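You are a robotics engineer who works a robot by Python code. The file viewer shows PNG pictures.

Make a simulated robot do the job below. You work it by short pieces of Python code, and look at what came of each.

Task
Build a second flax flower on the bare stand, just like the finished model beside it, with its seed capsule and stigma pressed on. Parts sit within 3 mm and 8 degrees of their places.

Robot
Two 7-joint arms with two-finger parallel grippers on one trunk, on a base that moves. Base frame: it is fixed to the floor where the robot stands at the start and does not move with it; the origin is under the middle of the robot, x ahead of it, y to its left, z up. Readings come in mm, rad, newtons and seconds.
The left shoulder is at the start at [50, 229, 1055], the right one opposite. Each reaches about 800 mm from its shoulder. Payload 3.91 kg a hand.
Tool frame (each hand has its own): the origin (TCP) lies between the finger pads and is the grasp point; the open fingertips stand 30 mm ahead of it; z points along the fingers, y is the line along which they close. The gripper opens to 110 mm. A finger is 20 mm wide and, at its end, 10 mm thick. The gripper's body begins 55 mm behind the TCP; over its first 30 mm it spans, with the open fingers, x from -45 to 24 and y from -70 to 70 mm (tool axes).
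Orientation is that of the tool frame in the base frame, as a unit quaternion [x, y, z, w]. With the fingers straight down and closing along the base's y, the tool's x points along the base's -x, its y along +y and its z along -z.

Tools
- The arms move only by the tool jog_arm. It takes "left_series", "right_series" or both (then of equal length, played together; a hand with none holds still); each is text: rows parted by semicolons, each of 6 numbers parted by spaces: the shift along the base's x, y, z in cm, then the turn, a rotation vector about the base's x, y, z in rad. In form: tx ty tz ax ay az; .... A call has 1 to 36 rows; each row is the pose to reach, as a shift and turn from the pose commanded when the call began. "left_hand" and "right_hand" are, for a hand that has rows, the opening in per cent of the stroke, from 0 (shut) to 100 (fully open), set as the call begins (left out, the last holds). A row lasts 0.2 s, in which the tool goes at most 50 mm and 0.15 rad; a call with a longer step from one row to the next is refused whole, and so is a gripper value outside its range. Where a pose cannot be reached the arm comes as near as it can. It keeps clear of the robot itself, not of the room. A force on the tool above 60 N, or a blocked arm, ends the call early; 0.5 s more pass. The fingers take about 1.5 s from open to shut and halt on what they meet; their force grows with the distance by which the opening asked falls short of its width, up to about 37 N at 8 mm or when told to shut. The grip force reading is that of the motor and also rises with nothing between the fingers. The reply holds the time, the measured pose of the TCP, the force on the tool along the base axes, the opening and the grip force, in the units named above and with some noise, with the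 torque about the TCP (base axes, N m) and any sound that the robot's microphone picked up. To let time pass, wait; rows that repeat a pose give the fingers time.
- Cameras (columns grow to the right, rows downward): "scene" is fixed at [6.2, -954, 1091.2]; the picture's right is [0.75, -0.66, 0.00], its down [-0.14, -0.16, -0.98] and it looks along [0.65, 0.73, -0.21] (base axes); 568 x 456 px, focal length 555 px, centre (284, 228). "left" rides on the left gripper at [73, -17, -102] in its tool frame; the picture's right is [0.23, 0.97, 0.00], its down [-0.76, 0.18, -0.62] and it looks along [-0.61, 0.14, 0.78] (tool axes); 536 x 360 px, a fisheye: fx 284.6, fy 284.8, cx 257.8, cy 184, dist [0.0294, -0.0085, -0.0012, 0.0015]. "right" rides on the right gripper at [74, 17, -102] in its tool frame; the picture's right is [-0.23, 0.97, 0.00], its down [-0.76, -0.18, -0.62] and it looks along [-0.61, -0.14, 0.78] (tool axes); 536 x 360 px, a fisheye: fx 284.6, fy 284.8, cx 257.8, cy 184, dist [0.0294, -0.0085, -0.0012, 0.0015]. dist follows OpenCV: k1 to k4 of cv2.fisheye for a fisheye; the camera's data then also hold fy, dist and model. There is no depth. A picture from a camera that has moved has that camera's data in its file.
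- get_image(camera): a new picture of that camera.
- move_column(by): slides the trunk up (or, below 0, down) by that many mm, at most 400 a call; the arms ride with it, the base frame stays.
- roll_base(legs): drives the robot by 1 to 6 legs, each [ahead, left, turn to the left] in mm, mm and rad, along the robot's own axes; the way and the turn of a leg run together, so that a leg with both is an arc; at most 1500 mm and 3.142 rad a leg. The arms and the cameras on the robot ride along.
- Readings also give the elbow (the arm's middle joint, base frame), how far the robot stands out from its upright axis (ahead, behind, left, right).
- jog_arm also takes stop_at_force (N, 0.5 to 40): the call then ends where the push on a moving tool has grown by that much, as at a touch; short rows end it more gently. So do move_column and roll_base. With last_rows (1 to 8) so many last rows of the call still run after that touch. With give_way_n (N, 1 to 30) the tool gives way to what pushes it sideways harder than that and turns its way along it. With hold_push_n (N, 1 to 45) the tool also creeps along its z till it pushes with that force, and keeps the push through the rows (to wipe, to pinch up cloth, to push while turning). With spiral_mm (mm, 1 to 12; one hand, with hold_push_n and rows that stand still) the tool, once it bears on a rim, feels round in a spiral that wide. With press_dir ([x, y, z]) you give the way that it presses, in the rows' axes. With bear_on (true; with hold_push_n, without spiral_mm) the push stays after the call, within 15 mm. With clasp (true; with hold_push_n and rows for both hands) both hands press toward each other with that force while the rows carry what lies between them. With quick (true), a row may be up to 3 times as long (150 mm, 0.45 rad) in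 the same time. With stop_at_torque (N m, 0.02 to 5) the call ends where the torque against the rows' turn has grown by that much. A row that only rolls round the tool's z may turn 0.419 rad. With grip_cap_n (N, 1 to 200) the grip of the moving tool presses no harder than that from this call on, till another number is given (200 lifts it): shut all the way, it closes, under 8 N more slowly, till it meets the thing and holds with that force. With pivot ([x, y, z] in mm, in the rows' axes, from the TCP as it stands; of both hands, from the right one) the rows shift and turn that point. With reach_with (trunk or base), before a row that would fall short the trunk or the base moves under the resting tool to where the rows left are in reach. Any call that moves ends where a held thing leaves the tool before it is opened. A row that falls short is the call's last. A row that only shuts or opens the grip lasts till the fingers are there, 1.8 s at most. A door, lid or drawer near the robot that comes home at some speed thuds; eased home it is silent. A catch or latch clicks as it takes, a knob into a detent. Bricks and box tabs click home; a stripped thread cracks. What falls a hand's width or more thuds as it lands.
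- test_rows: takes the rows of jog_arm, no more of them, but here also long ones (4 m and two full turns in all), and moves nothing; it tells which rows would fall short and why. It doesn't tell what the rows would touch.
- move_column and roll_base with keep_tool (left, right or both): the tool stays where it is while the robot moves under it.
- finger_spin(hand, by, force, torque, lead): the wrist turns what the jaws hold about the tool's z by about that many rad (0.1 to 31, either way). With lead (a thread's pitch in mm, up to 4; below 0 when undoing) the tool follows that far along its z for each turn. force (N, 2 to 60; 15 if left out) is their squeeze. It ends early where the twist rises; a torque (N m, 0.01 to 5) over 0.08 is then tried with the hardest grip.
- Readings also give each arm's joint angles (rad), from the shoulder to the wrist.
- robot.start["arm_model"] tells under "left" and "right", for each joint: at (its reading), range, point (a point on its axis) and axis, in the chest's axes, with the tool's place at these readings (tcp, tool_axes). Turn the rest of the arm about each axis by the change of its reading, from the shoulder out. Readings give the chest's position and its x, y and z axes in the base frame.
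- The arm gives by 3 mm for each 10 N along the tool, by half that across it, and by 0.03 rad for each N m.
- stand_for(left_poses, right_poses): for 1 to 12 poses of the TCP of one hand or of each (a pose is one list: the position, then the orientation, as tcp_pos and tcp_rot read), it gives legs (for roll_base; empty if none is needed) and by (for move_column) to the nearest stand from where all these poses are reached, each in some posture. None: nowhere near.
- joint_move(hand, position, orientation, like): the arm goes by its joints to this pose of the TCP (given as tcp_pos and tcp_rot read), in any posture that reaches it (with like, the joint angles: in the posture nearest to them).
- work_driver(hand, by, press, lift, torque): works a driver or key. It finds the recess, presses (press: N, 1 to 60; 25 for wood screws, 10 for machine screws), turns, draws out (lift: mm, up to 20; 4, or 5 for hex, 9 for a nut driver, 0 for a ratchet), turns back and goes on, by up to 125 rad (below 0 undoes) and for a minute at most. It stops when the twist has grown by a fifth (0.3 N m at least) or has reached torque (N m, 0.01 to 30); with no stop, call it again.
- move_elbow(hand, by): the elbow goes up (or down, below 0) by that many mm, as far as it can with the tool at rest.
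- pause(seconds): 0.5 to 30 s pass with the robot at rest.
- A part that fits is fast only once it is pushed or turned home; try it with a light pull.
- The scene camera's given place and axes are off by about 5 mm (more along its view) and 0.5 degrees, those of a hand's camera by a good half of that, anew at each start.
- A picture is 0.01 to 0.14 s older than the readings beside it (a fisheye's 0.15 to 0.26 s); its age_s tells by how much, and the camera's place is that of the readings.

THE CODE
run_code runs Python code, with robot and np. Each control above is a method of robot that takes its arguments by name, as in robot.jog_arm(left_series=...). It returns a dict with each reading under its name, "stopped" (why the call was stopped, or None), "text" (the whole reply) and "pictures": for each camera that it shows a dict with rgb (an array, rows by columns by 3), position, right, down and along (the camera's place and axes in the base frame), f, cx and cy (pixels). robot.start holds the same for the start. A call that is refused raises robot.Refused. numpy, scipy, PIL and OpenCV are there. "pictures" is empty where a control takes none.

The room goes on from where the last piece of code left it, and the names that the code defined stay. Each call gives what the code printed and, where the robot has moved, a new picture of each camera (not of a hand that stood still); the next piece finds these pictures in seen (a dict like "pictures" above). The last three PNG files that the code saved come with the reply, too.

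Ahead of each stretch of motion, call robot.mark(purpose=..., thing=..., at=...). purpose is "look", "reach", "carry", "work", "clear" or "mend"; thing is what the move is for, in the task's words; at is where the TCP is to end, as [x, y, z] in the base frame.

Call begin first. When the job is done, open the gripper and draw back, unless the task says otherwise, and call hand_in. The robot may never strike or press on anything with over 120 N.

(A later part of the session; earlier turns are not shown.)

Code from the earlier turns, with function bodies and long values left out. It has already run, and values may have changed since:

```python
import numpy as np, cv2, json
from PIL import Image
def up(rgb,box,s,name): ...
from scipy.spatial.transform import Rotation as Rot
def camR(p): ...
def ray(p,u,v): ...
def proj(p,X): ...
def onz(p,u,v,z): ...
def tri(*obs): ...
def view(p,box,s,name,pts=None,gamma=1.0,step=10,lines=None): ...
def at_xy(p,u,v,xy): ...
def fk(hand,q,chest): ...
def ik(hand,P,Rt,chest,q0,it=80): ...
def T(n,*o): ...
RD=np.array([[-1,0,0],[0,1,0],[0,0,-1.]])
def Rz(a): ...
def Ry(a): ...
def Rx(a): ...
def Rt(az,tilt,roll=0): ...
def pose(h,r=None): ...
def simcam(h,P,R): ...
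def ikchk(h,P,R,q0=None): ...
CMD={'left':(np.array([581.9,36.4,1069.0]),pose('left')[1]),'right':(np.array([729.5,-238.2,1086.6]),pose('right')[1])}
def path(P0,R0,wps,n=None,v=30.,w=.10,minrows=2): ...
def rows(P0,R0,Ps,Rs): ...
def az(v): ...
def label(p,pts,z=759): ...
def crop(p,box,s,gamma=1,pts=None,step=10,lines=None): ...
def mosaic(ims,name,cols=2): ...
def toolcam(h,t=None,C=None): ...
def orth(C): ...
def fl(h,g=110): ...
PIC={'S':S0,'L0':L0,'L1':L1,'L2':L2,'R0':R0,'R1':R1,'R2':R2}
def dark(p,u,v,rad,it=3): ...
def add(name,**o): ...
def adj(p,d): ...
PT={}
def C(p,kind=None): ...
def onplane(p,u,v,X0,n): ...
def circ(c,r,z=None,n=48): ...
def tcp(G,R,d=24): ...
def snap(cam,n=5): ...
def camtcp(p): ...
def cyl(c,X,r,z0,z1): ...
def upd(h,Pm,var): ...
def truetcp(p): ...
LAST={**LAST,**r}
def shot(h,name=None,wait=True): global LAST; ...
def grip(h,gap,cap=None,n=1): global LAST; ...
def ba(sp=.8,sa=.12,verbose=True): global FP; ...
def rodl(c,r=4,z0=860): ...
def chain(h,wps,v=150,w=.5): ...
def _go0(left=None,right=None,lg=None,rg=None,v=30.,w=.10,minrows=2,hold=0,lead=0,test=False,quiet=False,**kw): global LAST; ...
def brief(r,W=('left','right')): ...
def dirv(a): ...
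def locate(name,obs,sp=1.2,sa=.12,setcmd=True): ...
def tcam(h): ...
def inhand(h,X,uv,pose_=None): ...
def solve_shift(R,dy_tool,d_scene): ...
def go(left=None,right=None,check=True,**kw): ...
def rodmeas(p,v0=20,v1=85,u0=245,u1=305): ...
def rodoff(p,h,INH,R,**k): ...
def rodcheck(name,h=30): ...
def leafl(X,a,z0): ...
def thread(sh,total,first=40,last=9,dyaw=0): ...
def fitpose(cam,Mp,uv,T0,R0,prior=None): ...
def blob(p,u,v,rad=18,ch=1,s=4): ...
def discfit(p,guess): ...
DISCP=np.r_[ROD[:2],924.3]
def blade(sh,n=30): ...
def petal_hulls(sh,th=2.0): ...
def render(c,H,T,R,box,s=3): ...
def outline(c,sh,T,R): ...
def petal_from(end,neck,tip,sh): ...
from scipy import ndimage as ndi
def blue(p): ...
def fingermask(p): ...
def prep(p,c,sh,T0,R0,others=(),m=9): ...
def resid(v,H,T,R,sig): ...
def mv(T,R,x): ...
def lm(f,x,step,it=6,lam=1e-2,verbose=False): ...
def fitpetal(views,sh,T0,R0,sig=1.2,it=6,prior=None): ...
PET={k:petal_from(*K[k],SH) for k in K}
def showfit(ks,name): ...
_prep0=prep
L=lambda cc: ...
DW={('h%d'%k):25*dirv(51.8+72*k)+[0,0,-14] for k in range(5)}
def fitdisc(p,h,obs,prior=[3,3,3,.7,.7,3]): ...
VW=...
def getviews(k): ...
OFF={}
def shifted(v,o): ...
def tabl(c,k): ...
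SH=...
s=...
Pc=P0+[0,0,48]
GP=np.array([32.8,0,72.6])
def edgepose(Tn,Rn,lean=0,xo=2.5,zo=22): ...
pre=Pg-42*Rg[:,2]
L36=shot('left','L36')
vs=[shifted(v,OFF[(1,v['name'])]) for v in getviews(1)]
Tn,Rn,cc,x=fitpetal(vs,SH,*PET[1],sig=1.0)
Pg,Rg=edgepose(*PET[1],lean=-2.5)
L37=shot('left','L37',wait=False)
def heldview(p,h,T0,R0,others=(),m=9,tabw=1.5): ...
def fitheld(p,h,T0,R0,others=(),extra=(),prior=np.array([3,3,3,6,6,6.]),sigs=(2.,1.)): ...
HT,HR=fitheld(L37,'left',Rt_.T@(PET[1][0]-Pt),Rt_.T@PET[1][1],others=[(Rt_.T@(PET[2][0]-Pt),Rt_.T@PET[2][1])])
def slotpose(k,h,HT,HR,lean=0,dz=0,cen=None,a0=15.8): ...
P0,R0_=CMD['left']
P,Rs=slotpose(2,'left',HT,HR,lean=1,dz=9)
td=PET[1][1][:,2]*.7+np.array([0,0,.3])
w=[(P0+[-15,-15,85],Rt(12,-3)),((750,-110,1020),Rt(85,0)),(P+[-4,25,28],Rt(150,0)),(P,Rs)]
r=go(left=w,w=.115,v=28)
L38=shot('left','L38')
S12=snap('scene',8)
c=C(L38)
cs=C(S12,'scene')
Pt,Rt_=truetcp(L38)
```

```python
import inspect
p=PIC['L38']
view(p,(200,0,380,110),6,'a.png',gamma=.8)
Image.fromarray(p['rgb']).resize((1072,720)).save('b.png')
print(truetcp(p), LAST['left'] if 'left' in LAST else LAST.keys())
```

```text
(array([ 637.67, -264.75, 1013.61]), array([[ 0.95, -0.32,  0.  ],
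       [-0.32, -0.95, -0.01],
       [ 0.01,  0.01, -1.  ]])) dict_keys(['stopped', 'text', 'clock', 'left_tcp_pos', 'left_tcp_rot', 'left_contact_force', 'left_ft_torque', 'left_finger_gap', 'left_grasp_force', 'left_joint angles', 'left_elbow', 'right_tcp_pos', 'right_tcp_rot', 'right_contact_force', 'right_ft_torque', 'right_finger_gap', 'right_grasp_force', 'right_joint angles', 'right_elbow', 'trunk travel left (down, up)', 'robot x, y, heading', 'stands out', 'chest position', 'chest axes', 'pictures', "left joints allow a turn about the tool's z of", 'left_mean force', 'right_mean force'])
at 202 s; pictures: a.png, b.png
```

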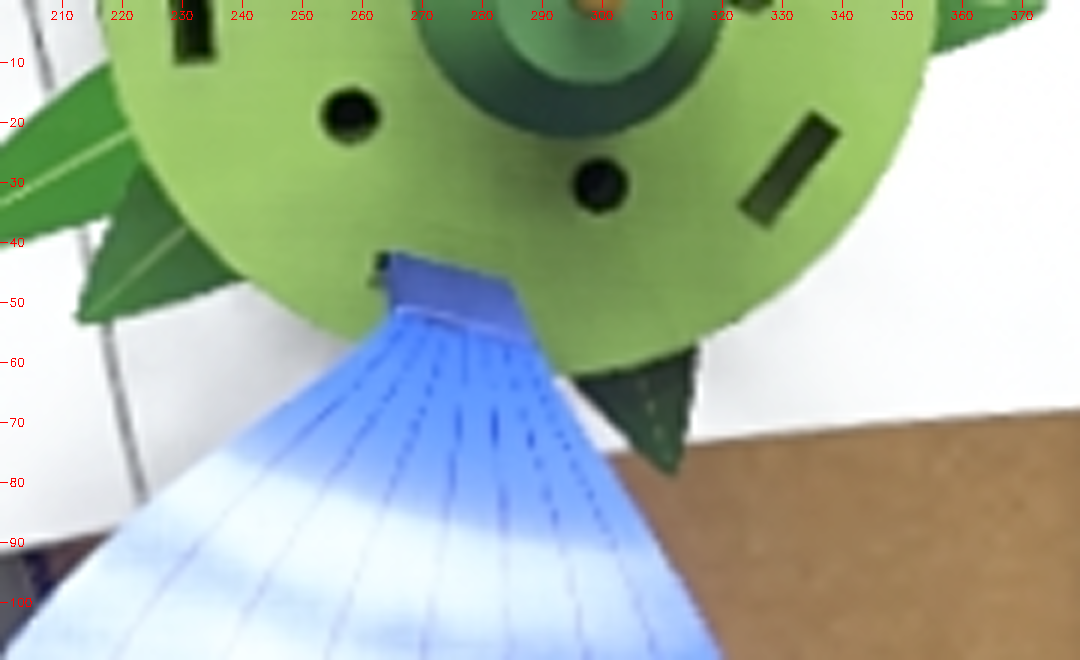

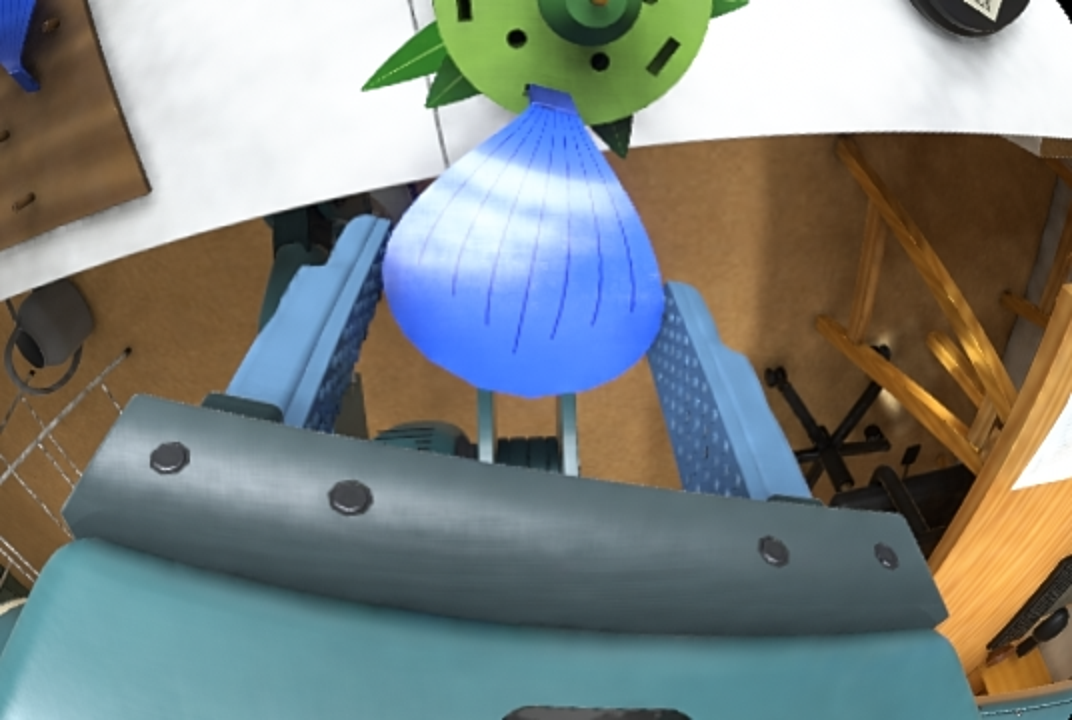

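```python
p=PIC['L38']
def slotc(k,a0=15.8,L=14.7,W=4.6,z=-14):
    a=a0+72*k; e=dirv(a); t=dirv(a+90)
    return np.array([37*e+s1*W/2*e+s2*L/2*t+[0,0,z] for s1,s2 in((-1,-1),(-1,1),(1,1),(1,-1))])
for k in range(5):
    for i,q in enumerate(slotc(k)): DW[f's{k}{i}']=q
P,R=truetcp(p); t=tcam('left')
for n in ['s10','s11','s12','s13','s30','s31','s32','s33','s20','s21','s22','s23','h1','h2']:
    print(n,proj(t,R.T@(DISCP+DW[n]-P)))
print(blob(p,258,18.7,10),blob(p,299.4,30.4,10))
view(p,(220,0,350,70),9,'a.png',gamma=.7,step=5)
```

```text
s10 [229.17 -11.84]
s11 [231.06   9.2 ]
s12 [224.23   9.86]
s13 [222.21 -11.13]
s30 [318.04  32.55]
s31 [330.41  16.2 ]
s32 [335.56  20.12]
s33 [323.21  36.32]
s20 [258.6   40.28]
s21 [279.05  45.57]
s22 [277.25  51.64]
s23 [256.94  46.44]
h1 [253.43  17.97]
h2 [295.11  29.12]
(np.float64(258.02), np.float64(18.77)) (np.float64(299.17), np.float64(30.19))
at 202 s; pictures: a.png
```

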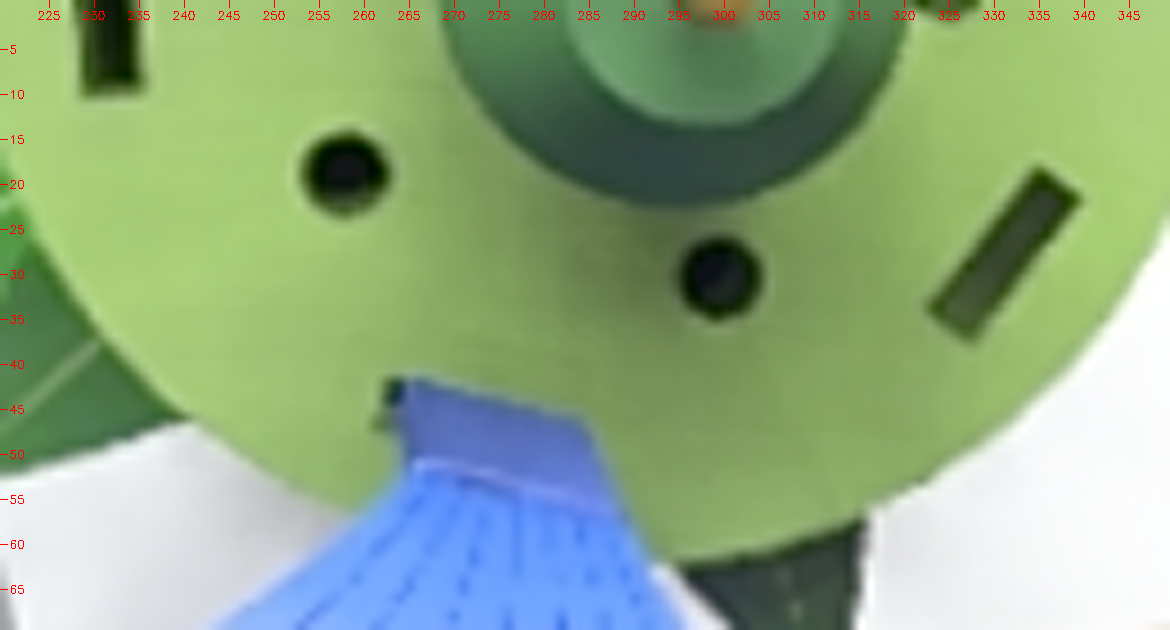

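```python
obs={'h1':(258.0,18.8),'h2':(299.2,30.2),'s11':(235.3,9.6),'s12':(228.7,10.3),'s30':(322.5,33.7),'s31':(334.9,17.9),'s32':(339.7,21.7),'s33':(327.5,37.7),'s20':(262.4,41.4),'s23':(260.8,47.5)}
Td,Rd,R=fitdisc(p,'left',obs)
t=tcam('left')
slot=Td+Rd@DW['s2']; print('slot in tool',slot,'tab end',HT)
# tab-end inner edge rays
for uv,sy in(((264.3,41.3),1),((284.5,46.3),-1)):
    d=ray(t,*uv)
    for z in(93,95,97):
        X=t['position']+d*(z-t['position'][2])/d[2]; print(uv,z,X)
for uv in((265.5,51.0),(286.5,56.5)):
    d=ray(t,*uv)
    for z in(66.7,68.7,70.7):
        X=t['position']+d*(z-t['position'][2])/d[2]; print('neck',uv,z,X)
print('model corners',[ (HT+HR@[-1.5,s*6.9,0]).round(2) for s in(-1,1)],[proj(t,HT+HR@[-1.5,s*6.9,zz]) for s in(-1,1) for zz in(0,26.3)])
print('slot corners',[(Td+Rd@DW[f's2{i}']).round(2) for i in range(4)])
s=PIC['S12']; cs=C(s); print(proj(cs,[DISCP+DW['s2'],CMD['left'][0]+CMD['left'][1]@HT]))
view(s,(230,120,400,230),6,'a.png',lines=[outline(cs,SH,CMD['left'][0]+CMD['left'][1]@HT,CMD['left'][1]@HR)])
```

```text
fit [ 0.15  3.01 -0.93 -0.06 -0.05  0.28] res [-0.3 -0.1  0.2  0.1  0.1  0.1 -0.2  0.  -0.2  0.3 -0.1 -0.2  0.2 -0.  -0.1  0.1  0.3 -0.2  0.2 -0.1]
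disc in world (by readings) [ 706.13 -289.76  925.26] rot [-0.04  0.06 -0.28]
slot in tool [ 35.09  -0.43 102.59] tab end [36.25  0.65 95.05]
(264.3, 41.3) 93 [39.35 -7.21 93.  ]
(264.3, 41.3) 95 [39.02 -7.09 95.  ]
(264.3, 41.3) 97 [38.68 -6.97 97.  ]
(284.5, 46.3) 93 [39.3   6.54 93.  ]
(284.5, 46.3) 95 [38.96  6.8  95.  ]
(284.5, 46.3) 97 [38.63  7.06 97.  ]
neck (265.5, 51.0) 66.7 [38.28 -6.77 66.7 ]
neck (265.5, 51.0) 68.7 [37.88 -6.62 68.7 ]
neck (265.5, 51.0) 70.7 [37.48 -6.48 70.7 ]
neck (286.5, 56.5) 66.7 [38.05  5.8  66.7 ]
neck (286.5, 56.5) 68.7 [37.65  6.1  68.7 ]
neck (286.5, 56.5) 70.7 [37.25  6.4  70.7 ]
model corners [array([37.92, -6.21, 94.99]), array([37.58,  7.59, 95.07])] [array([265.2 ,  43.14]), array([266.3 ,  51.75]), array([285.08,  48.49]), array([288.95,  57.87])]
slot corners [array([ 37.58,  -7.72, 102.55]), array([ 37.19,   6.98, 102.66]), array([ 32.59,   6.85, 102.62]), array([ 32.99,  -7.84, 102.51])]
Traceback (most recent call last):
  File "code84", line 16, in <module>
    s=PIC['S12']; cs=C(s); print(proj(cs,[DISCP+DW['s2'],CMD['left'][0]+CMD['left'][1]@HT]))
      ~~~^^^^^^^
KeyError: 'S12'
at 202 s; pictures: none, as the robot has not moved
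```

```python
print(list(PIC.keys())[-12:])
P,R=CMD['left']; Pn=P+R@[-2.3,-0.3,5.0]
robot.mark(purpose='carry',thing='first petal into its slot in the disc',at=[float(x) for x in Pn+[0,0,-14]])
r=go(left=[(Pn,R)],v=3)
p=shot('left','L39')
view(p,(220,0,350,80),9,'a.png',gamma=.7,step=5)
```

```text
['L23', 'L25', 'L26', 'L27', 'L29', 'L30', 'L31', 'L32', 'L33', 'L36', 'L37', 'L38']
4 rows: every row is in reach
left pos [ 635.8 -260.2 1008.9] err [ 0.01  0.16 -0.32] rot err [-0.24 -0.19  0.01] F [-0.3, -0.9, 0.9]  gap 71.0 grip 13.3 q [ 2.43 -0.24 -1.89  1.49 -0.64  1.24  1.1 ] elbow [582.0, 28.8, 1278.2]
stopped: None | chest [334.0, -111.4, 1058.0] | t 202.9 {}
left cam-tcp [ 636.46 -262.99 1008.62] vs cmd [ 0.67 -2.66 -0.55] [-0.1  -0.19 -0.1 ]
at 203 s; pictures: scene, left, a.png
```

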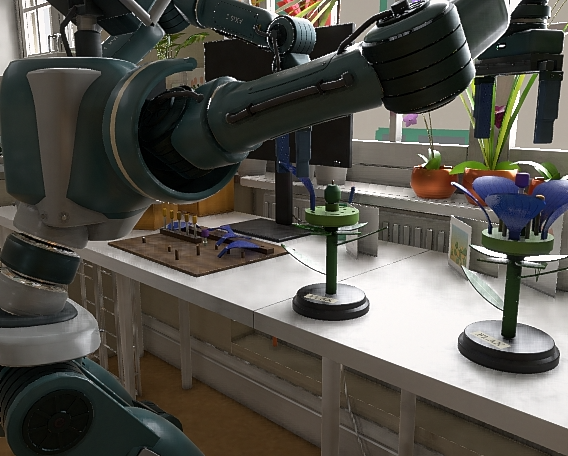

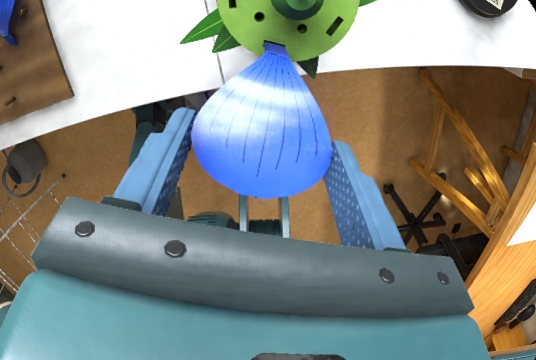

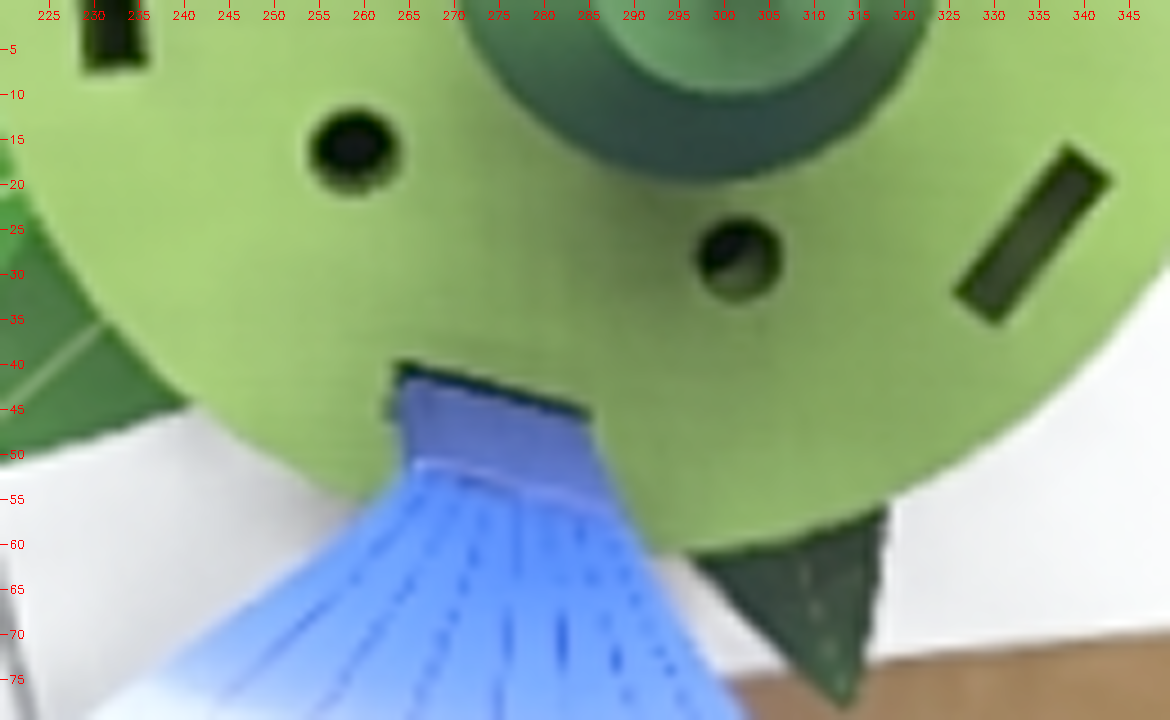

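```python
P,R=CMD['left']; z0=P[2]
r=go(left=[(P+[0,0,-17],R)],v=1.5,stop_at_force=2.0)
print(z0-r['left_tcp_pos'][2])
p=shot('left','L40'); print(LAST['left_mean force'])
view(p,(220,0,350,80),9,'a.png',gamma=.7,step=5)
s=snap('scene',5); view(s,(260,130,400,240),7,'b.png',gamma=.7)
```

```text
14 rows: every row is in reach
left pos [ 636.3 -261.1  992. ] err [ 0.5  -0.77 -0.17] rot err [ 0.15  0.1  -0.24] F [0.3, -0.7, 0.3]  gap 71.0 grip 13.3 q [ 2.41 -0.26 -1.91  1.51 -0.65  1.2   1.11] elbow [584.6, 24.0, 1272.6]
stopped: None | chest [333.9, -111.4, 1058.0] | t 206.5 {}
17.17189336893773
left cam-tcp [ 638.13 -262.24  990.64] vs cmd [ 2.27 -1.8  -1.5 ] [ 0.15  0.11 -0.19]
[0.34, -0.08, 0.11]
at 207 s; pictures: scene, left, a.png, b.png
```

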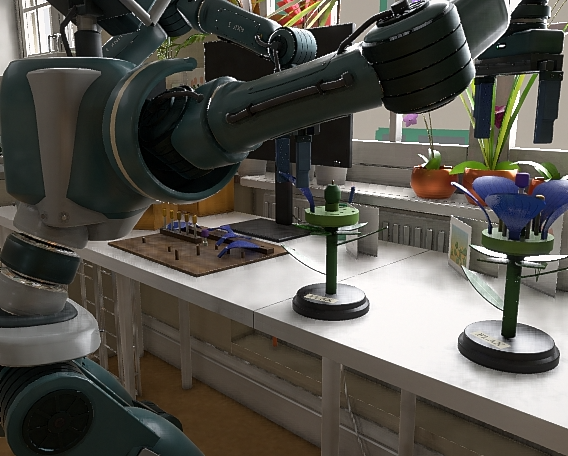

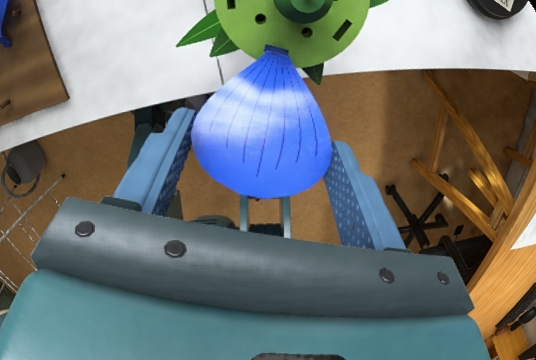

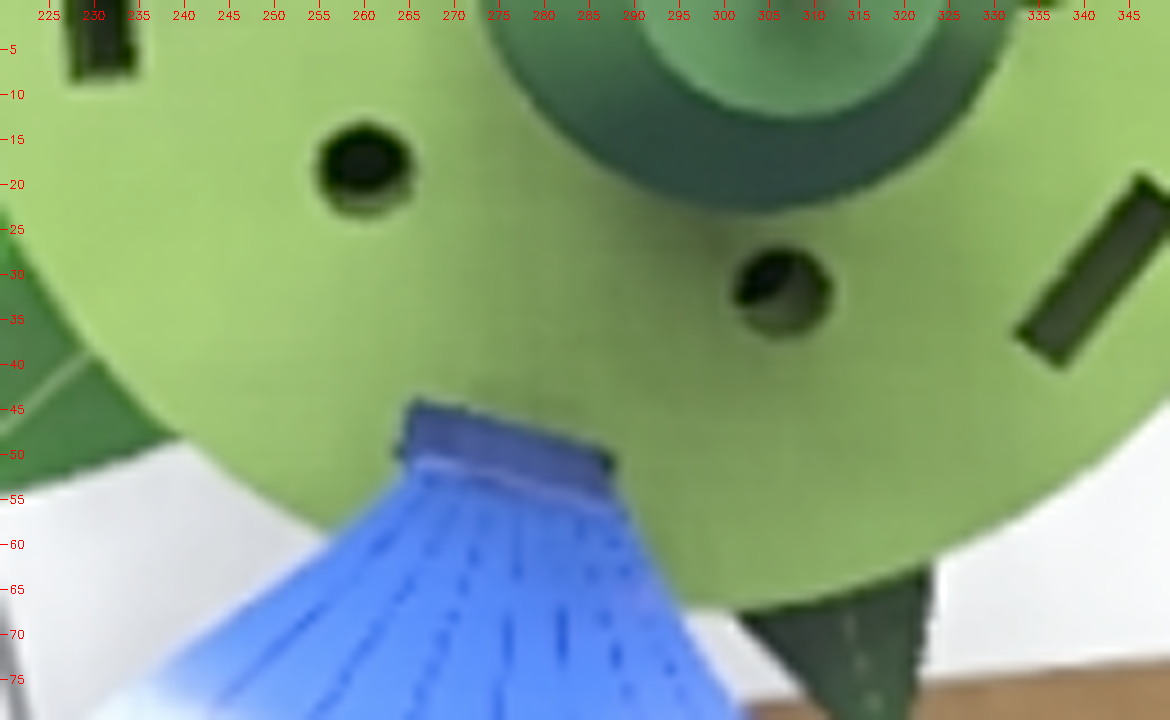

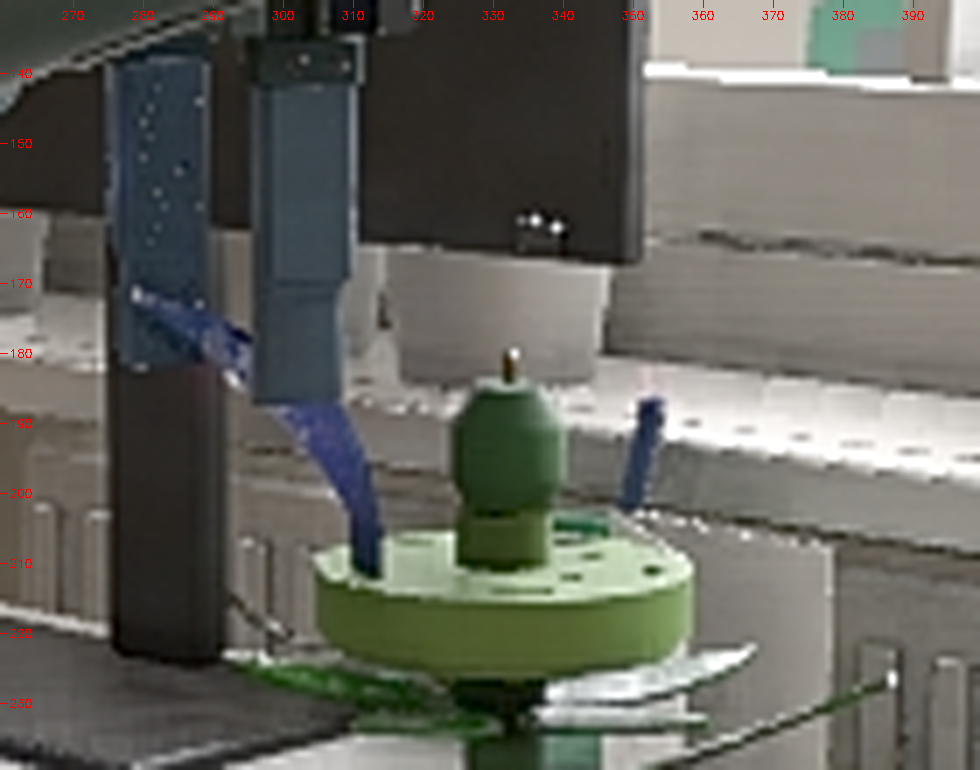

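```python
P,R=CMD['left']; z0=P[2]
r=go(left=[(P+[0,0,-4],R)],v=.7,stop_at_force=1.5)
print(z0-r['left_tcp_pos'][2])
p=shot('left','L41'); print(LAST['left_mean force'])
view(p,(180,0,380,210),5,'a.png',gamma=.7,step=10,lines=[outline(tcam('left'),SH,HT,HR)])
view(PIC['L40'],(180,0,380,210),5,'c.png',gamma=.7,step=10,lines=[outline(tcam('left'),SH,HT,HR)])
s=snap('scene',5); view(s,(260,130,568,270),4,'b.png',gamma=.7)
```

```text
8 rows: every row is in reach
left pos [ 636.7 -260.3  989.1] err [0. 0. 0.] rot err [0. 0. 0.] F [-0.9, 0.6, 0.8]  gap 71.0 grip 13.2 q [ 2.41 -0.26 -1.91  1.51 -0.65  1.2   1.11] elbow [584.7, 19.5, 1273.1]
stopped: stopped in row 8 (left hand): the force on the tool changed by as much as was asked; the commanded pose now lies on the row's line, as far along as the tool got | chest [333.9, -111.4, 1058.0] | t 209.1 {}
cmd now [ 635.86 -260.44  989.1 ]
3.0486434956850417
left cam-tcp [ 636.72 -262.35  989.77] vs cmd [ 0.86 -1.91  0.67] [ 0.12  0.06 -0.15]
[-0.07, 0.14, 0.69]
at 210 s; pictures: scene, a.png, c.png, b.png
```

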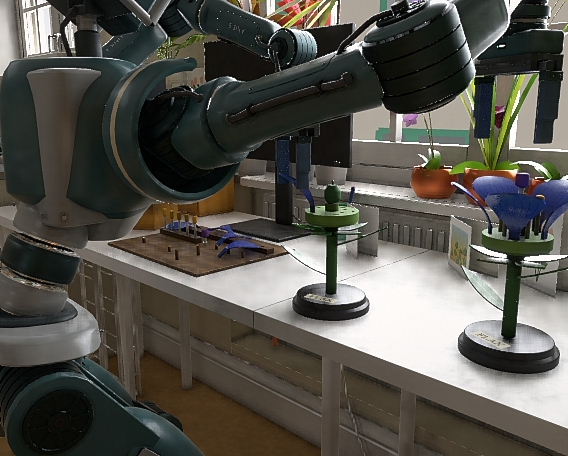

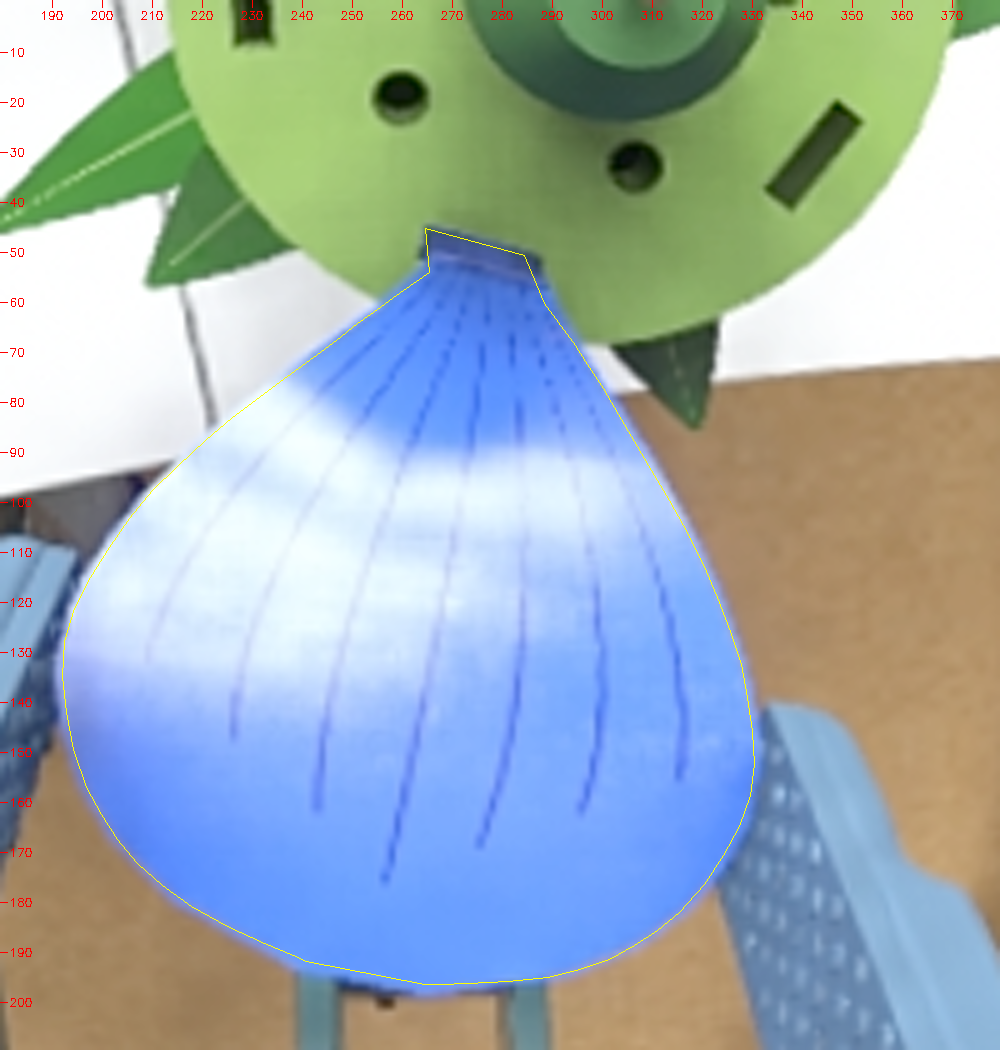

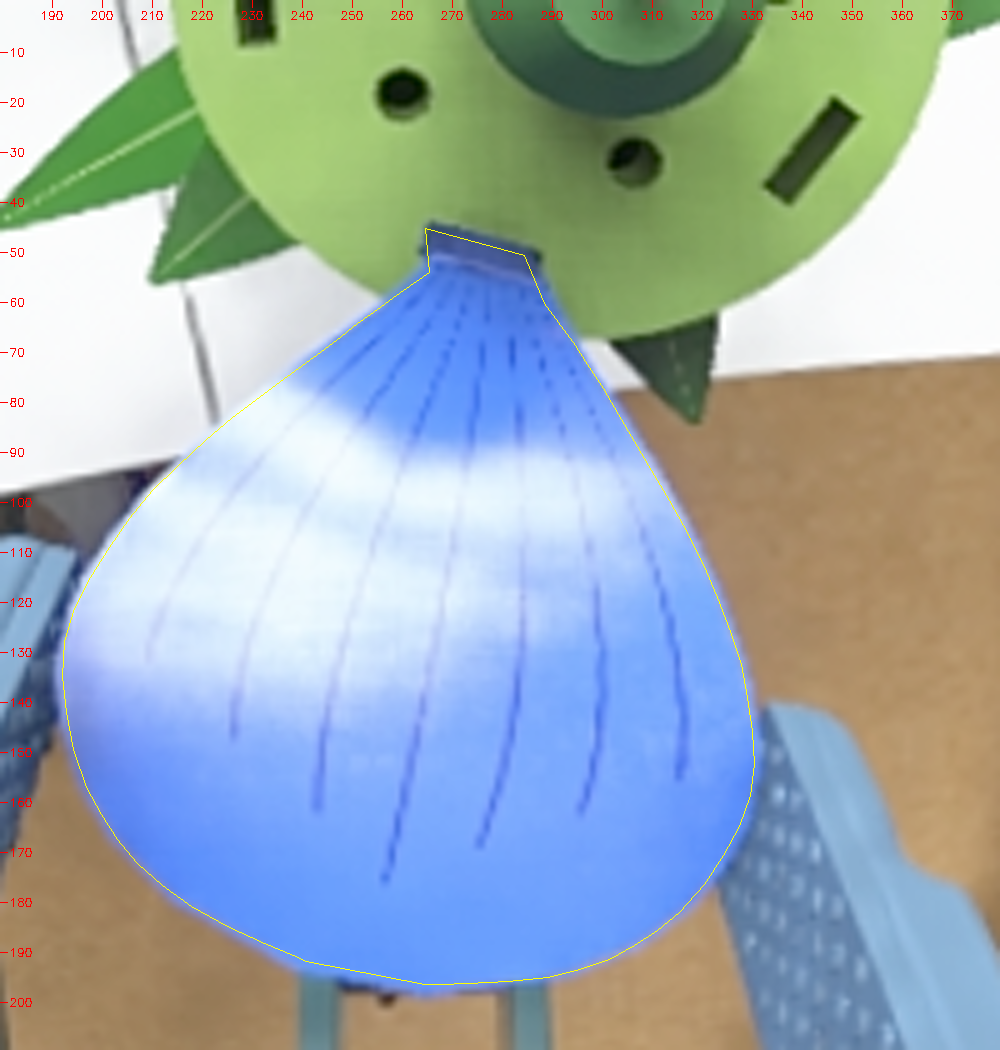

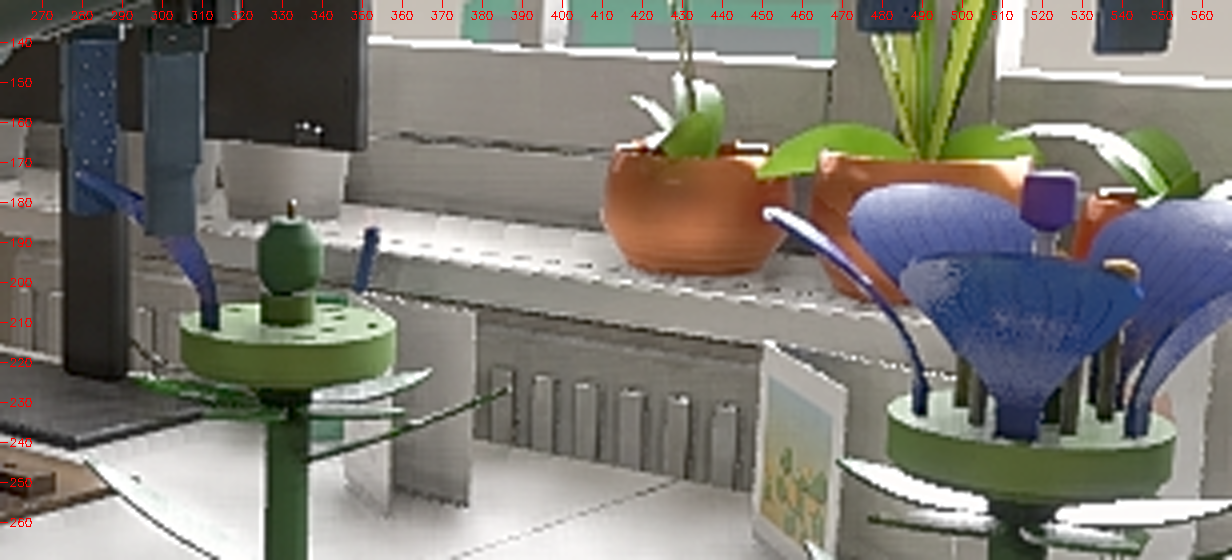

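```python
p=PIC['L41']
obs={'h1':blob(p,259.5,19,10),'h2':(306.4,32.9),'s30':(332.7,37.2),'s31':(346.7,19.7),'s32':(352.2,24.0),'s33':(338,41.7),'s11':(234.4,8.4),'s12':(226.6,9.2)}
Td,Rd,R=fitdisc(p,'left',obs); print('slot',Td+Rd@DW['s2'])
cs=C(s)
print({k:v.round(1) for k,v in PT.items() if True})
view(s,(440,165,568,260),9,'a.png',gamma=.7,step=5)
view(s,(268,160,368,235),11,'b.png',gamma=.7,step=5)
```

```text
fit [ 0.06  1.33 -1.09 -0.08 -0.01  0.79] res [-0.   0.1  0.3 -0.1 -0.4  0.2  0.  -0.3  0.1 -0.  -0.1  0.1  0.   0.1  0.  -0.1]
disc in world (by readings) [ 706.59 -288.14  925.39] rot [-0.07  0.03 -0.79]
slot [37.36  0.1  78.43]
{'tube1': array([787.5, 181.7, 772.1]), 'tube2': array([743.6, 261.9, 772. ]), 'hub': array([673.4, 229.3, 775.9]), 'calyx': array([668.5, 351.7, 761. ]), 'dh1': array([666.9, 205.3, 761.9]), 'dh2': array([648.4, 227.9, 762.6]), 'dh3': array([664.8, 252.7, 761.9]), 'dh4': array([693., 245., 762.]), 'dh5': array([694.3, 215.6, 762. ]), 'ds1': array([644.4, 206.3, 762.6]), 'ds2': array([642.1, 248.9, 762.8]), 'ds3': array([683.2, 265.2, 761.9]), 'ds4': array([710.4, 231.1, 762. ]), 'ds5': array([686.2, 194.7, 761.9]), 'slot2': array([836.4, 154.2, 756.1]), 'slot3': array([832.2, 232.6, 757. ]), 'slot4': array([828.2, 311.7, 757.3]), 'bcNR': array([618.5,  25.6, 739.1]), 'bcFR': array([915.6,  39. , 739.6]), 'bcNL': array([599.6, 423.8, 740. ]), 'rodfoot': array([ 706.4, -287.2,  759.2]), 'rodtop': array([ 706.9, -286.7,  938.9]), 'lab1': array([ 669.6, -328.9,  759.7]), 'lab2': array([ 652.9, -269.1,  759.5]), 'lab3': array([ 673.6, -264.1,  759.4]), 'lab4': array([ 690.6, -323.8,  759. ]), 'leafA': array([646.9, 149.7, 768.3]), 'leafB': array([706.7, 152.4, 768.4]), 'leafBtip': array([711.5,  48.4, 786.2]), 'mleaf1': array([ 792.7, -494.7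,  837. ]), 'msepal': array([ 694.2, -574.1,  882. ]), 'mstig': array([ 766.2, -594.1,  996.4]), 'sep1': array([727.8, 311.2, 754.5]), 'sep2': array([723.9, 396. , 755. ]), 'sep3': array([643. , 419.9, 752.9]), 'sep4': array([596.3, 348.1, 753. ]), 'stigma': array([770.6, 218.8, 782.9]), 'an1': array([773.1, 267.1, 811.3]), 'stack4': array([ 706.8, -287. ,  872. ])}
at 210 s; pictures: a.png, b.png
```

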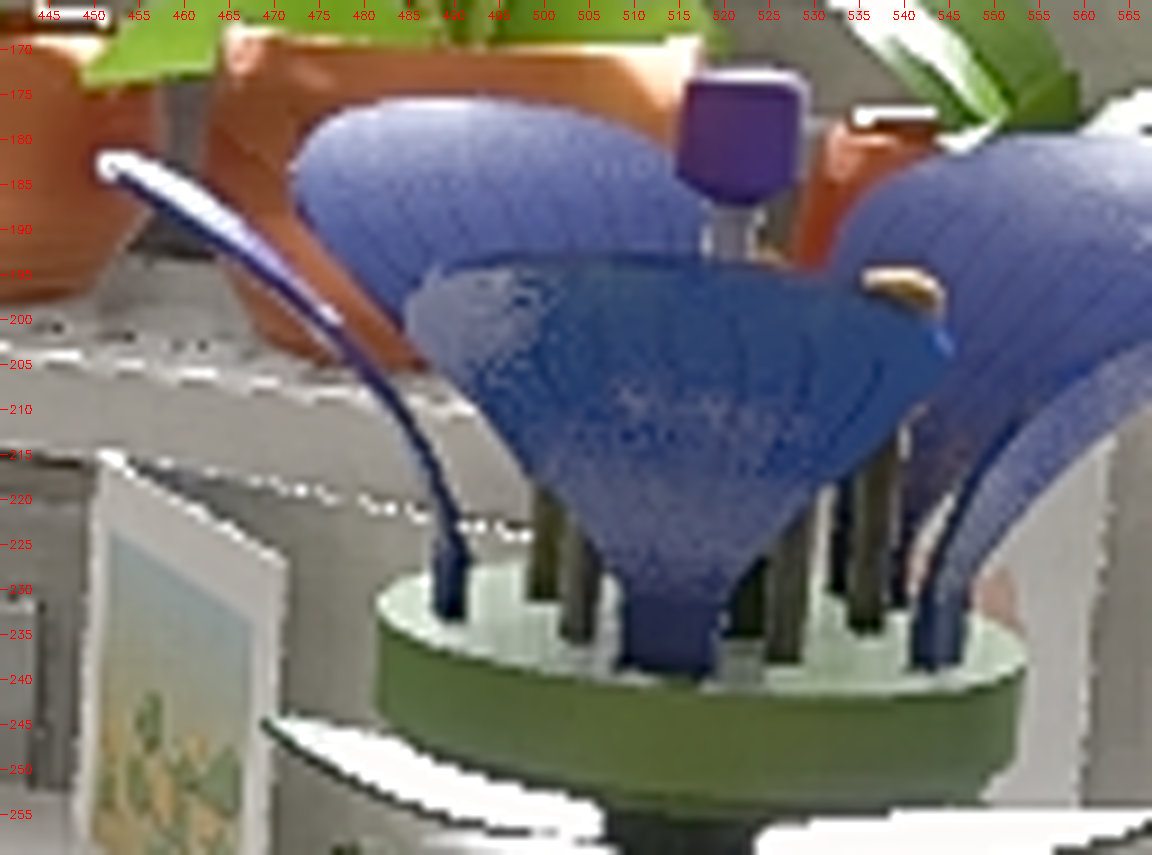

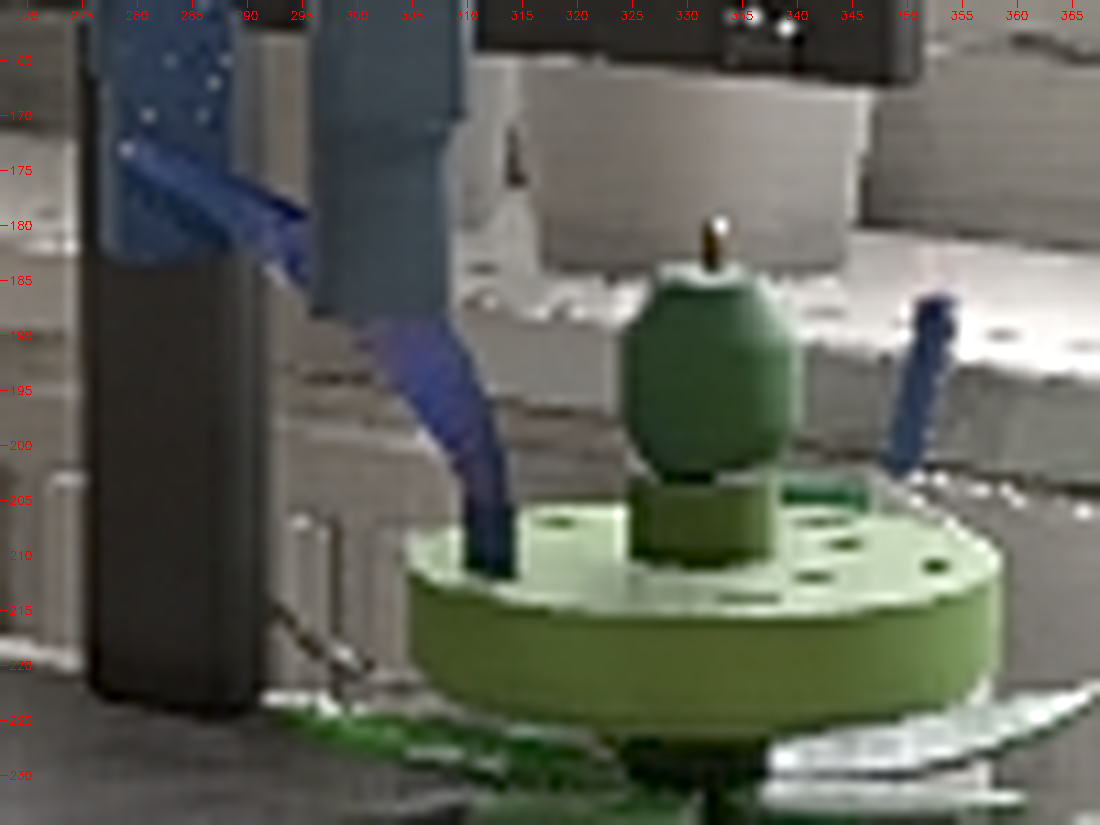

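```python
def epose(Tn,Rn,lean,roll=180,xo=0,zo=22):
    R=Rn@Ry(-lean)@RD@Rz(roll); return Tn+Rn@GP-R@[xo,0,zo],R
def slotT(k,dz=0,a0=15.8):
    a=a0+72*k; return DISCP+[0,0,-14-16.5+dz]+37*dirv(a),Rz(a)
for k in (2,3,5):
    print(k,[ (l,epose(*PET[k],l)[1][:,2].round(2)) for l in(20,40,50,58)])
for k in (0,4,3,1):
    for lean in(20,35,50,58):
        P_,R_=epose(*slotT(k),lean)
        q,e,a,el=ikchk('left',P_,R_)
        print('slot',15.8+72*k,lean,P_.round(0),q.round(2),e,a,el.round(0))
```

```text
2 [(20, array([-0.49,  0.09, -0.87])), (40, array([-0.17,  0.02, -0.98])), (50, array([-0.  , -0.01, -1.  ])), (58, array([ 0.13, -0.04, -0.99]))]
3 [(20, array([-0.61, -0.03, -0.79])), (40, array([-0.31,  0.  , -0.95])), (50, array([-0.14,  0.02, -0.99])), (58, array([ 0.  ,  0.03, -1.  ]))]
5 [(20, array([ 0.51,  0.04, -0.86])), (40, array([ 0.19,  0.02, -0.98])), (50, array([ 0.01,  0.01, -1.  ])), (58, array([-0.13,  0.01, -0.99]))]
slot 15.8 20 [ 767. -270.  987.] [ 2.2  -0.34 -1.92  1.19 -1.15  1.37  1.68] 0.0 0.0 [ 619.   -4. 1220.]
slot 15.8 35 [ 762. -271.  984.] [ 2.1  -0.35 -1.79  1.32 -1.56  1.52  1.9 ] 0.0 0.0 [ 632.   -7. 1198.]
slot 15.8 50 [ 758. -272.  981.] [ 2.2  -0.26 -1.88  1.61 -1.73  1.42  2.1 ] 34.9 0.109 [ 625.   20. 1227.]
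slot 15.8 58 [ 756. -273.  978.] [ 2.39 -0.26 -2.01  1.73 -1.71  1.23  2.19] 54.5 0.194 [ 592.   21. 1268.]
slot 303.8 20 [ 742. -339.  987.] [ 2.18 -0.33 -1.9   1.2  -0.97  1.03  0.41] 0.0 0.0 [ 624.    0. 1216.]
slot 303.8 35 [ 739. -334.  984.] [ 2.28 -0.23 -1.99  1.5  -1.16  0.63  0.67] 0.0 0.0 [ 615.   30. 1247.]
slot 303.8 50 [ 736. -331.  981.] [ 2.46 -0.26 -2.18  1.72 -1.97  0.24  1.62] 0.0 0.0 [ 580.   21. 1279.]
slot 303.8 58 [ 735. -329.  978.] [ 2.24 -0.14 -2.05  1.81 -2.43  0.49  1.83] 0.0 0.0 [ 628.   57. 1240.]
slot 231.8 20 [ 668. -336.  987.] [ 1.91 -0.28 -1.59  1.19 -0.98  1.33 -0.8 ] 0.0 0.0 [ 659.   12. 1155.]
slot 231.8 35 [ 672. -332.  984.] [ 1.77 -0.16 -1.53  1.27 -0.93  1.21 -0.87] 0.0 0.0 [ 681.   48. 1118.]
slot 231.8 50 [ 674. -328.  981.] [ 1.59 -0.07 -1.45  1.32 -0.89  1.13 -0.97] 0.0 0.0 [ 692.   76. 1068.]
slot 231.8 58 [ 675. -327.  978.] [ 1.49 -0.04 -1.4   1.33 -0.86  1.1  -1.03] 0.0 0.0 [ 692.   86. 1037.]
slot 87.8 20 [ 709. -225.  987.] [ 2.74 -0.26 -2.51  1.59 -0.08  1.16  2.01] 93.4 0.373 [ 514.   27. 1325.]
slot 87.8 35 [ 709. -230.  984.] [ 2.69 -0.26 -2.46  1.49 -0.3   1.36  2.01] 127.9 0.48 [ 526.   26. 1319.]
slot 87.8 50 [ 709. -234.  981.] [ 2.79 -0.26 -2.53  1.51 -0.37  1.43  1.71] 187.0 0.718 [ 502.   27. 1331.]
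slot 87.8 58 [ 709. -236.  978.] [ 2.72 -0.26 -2.46  1.43 -0.57  1.57  1.71] 203.8 0.752 [ 520.   26. 1322.]
at 210 s; pictures: none, as the robot has not moved
```

```python
def epose(Tn,Rn,lean,roll=180,xo=3,zo=23):
    R=Rn@Ry(-lean)@RD@Rz(roll); return Tn+Rn@GP-R@[xo,0,zo],R
P,R=CMD['left']
G2,RG2=epose(*PET[2],50); print(G2,RG2.round(2))
I2,RI2=epose(*slotT(4),50); I3,RI3=epose(*slotT(3),50)
G3,RG3=epose(*PET[3],50); print(G3)
w1=[(P+[0,0,36],R),(np.array([690,-150,1015.]),R),(G2+[-8,-15,90],RG2),(G2+[0,0,40],RG2),(G2,RG2)]
print(chain('left',w1))
w2=w1+[(G2+[0,0,60],RG2),(np.array([770,-100,1040.]),Rt(-45,30,180)),(I2+[0,0,75],RI2),(I2+[0,0,25],RI2),(I2,RI2)]
print(chain('left',w2))
w3=w1[:2]+[(G3+[0,0,50],RG3),(G3,RG3),(G3+[0,0,60],RG3),(np.array([780,-100,1040.]),Rt(-80,30,180)),(I3+[0,0,75],RI3),(I3+[0,0,25],RI3),(I3,RI3)]
print(chain('left',w3))
```

```text
[802.09  88.04 788.3 ] [[ 0.98 -0.2  -0.  ]
 [-0.2  -0.98 -0.01]
 [ 0.    0.02 -1.  ]]
[870.47 204.59 777.8 ]
every row is in reach
every row is in reach
every row is in reach
at 210 s; pictures: scene
```

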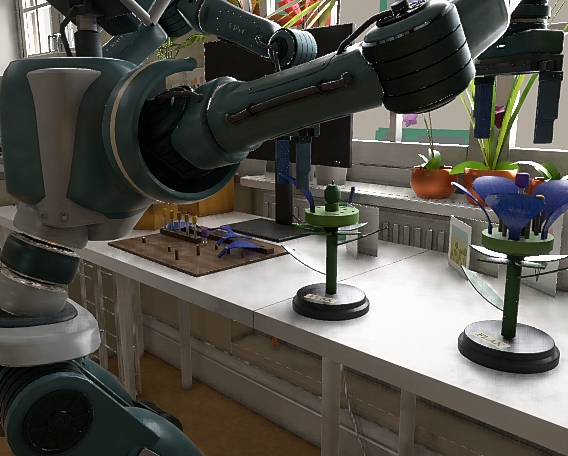

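```python
P,R=CMD['left']
robot.mark(purpose='clear',thing='first petal, seated in its slot',at=[float(x) for x in P+[0,0,36]])
grip('left',88)
A2=G2+[0,0,42]
robot.mark(purpose='reach',thing='second petal on the board',at=[float(x) for x in G2])
r=go(left=[(P+[0,0,30],R),(P+[12,25,42],R),(np.array([700,-140,1005.]),R),(G2+[-10,-22,90],RG2),(A2,RG2)],v=26)
p=shot('left','L42')
s=snap('scene',5); view(s,(260,150,400,240),7,'b.png',gamma=.7)
view(p,(100,0,440,260),3,'a.png',gamma=.8,step=20,lines=[outline(C(p),SH,*PET[k]) for k in(2,3)])
```

```text
left pos [ 636.7 -260.3  989. ] err [ 0.84  0.14 -0.1 ] rot err [ 0.15  0.1  -0.24] F [-0.4, -0.7, -0.5] [-0.25, 0.01, -0.24] gap 88.3 grip 0.0 q [ 2.41 -0.26 -1.91  1.51 -0.65  1.2   1.11] elbow [584.7, 19.5, 1273.1]
right pos [ 722.7 -591.9 1076.7] err [2.7 0.1 0.7] rot err [-0.02 -0.11 -0.18] F [-1.0, 0.7, -0.9] [-0.33, -0.16, 0.05] gap 109.9 grip 0.1 q [ 2.49  1.3  -2.03  1.52 -1.35  2.01 -2.48] elbow [454.9, -631.3, 1133.5]
stopped: None | chest [334.0, -111.4, 1058.0] | t 210.1 {}
22 rows: every row is in reach
left pos [803.   87.  832.8] err [ 0.91 -1.04  2.5 ] rot err [-0.05  0.06 -0.  ] F [0.1, 0.3, 0.0]  gap 88.3 grip 0.1 q [ 1.95  0.67 -2.21  1.74 -1.31  1.13  0.71] elbow [623.7, 300.5, 1144.2]
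stopped: None | chest [333.7, -110.7, 1060.3] | t 214.9 {}
left cam-tcp [802.8   84.59 832.83] vs cmd [ 0.48 -3.19  1.9 ] [ 0.02  0.14 -0.06]
at 215 s; pictures: scene, left, b.png, a.png
```

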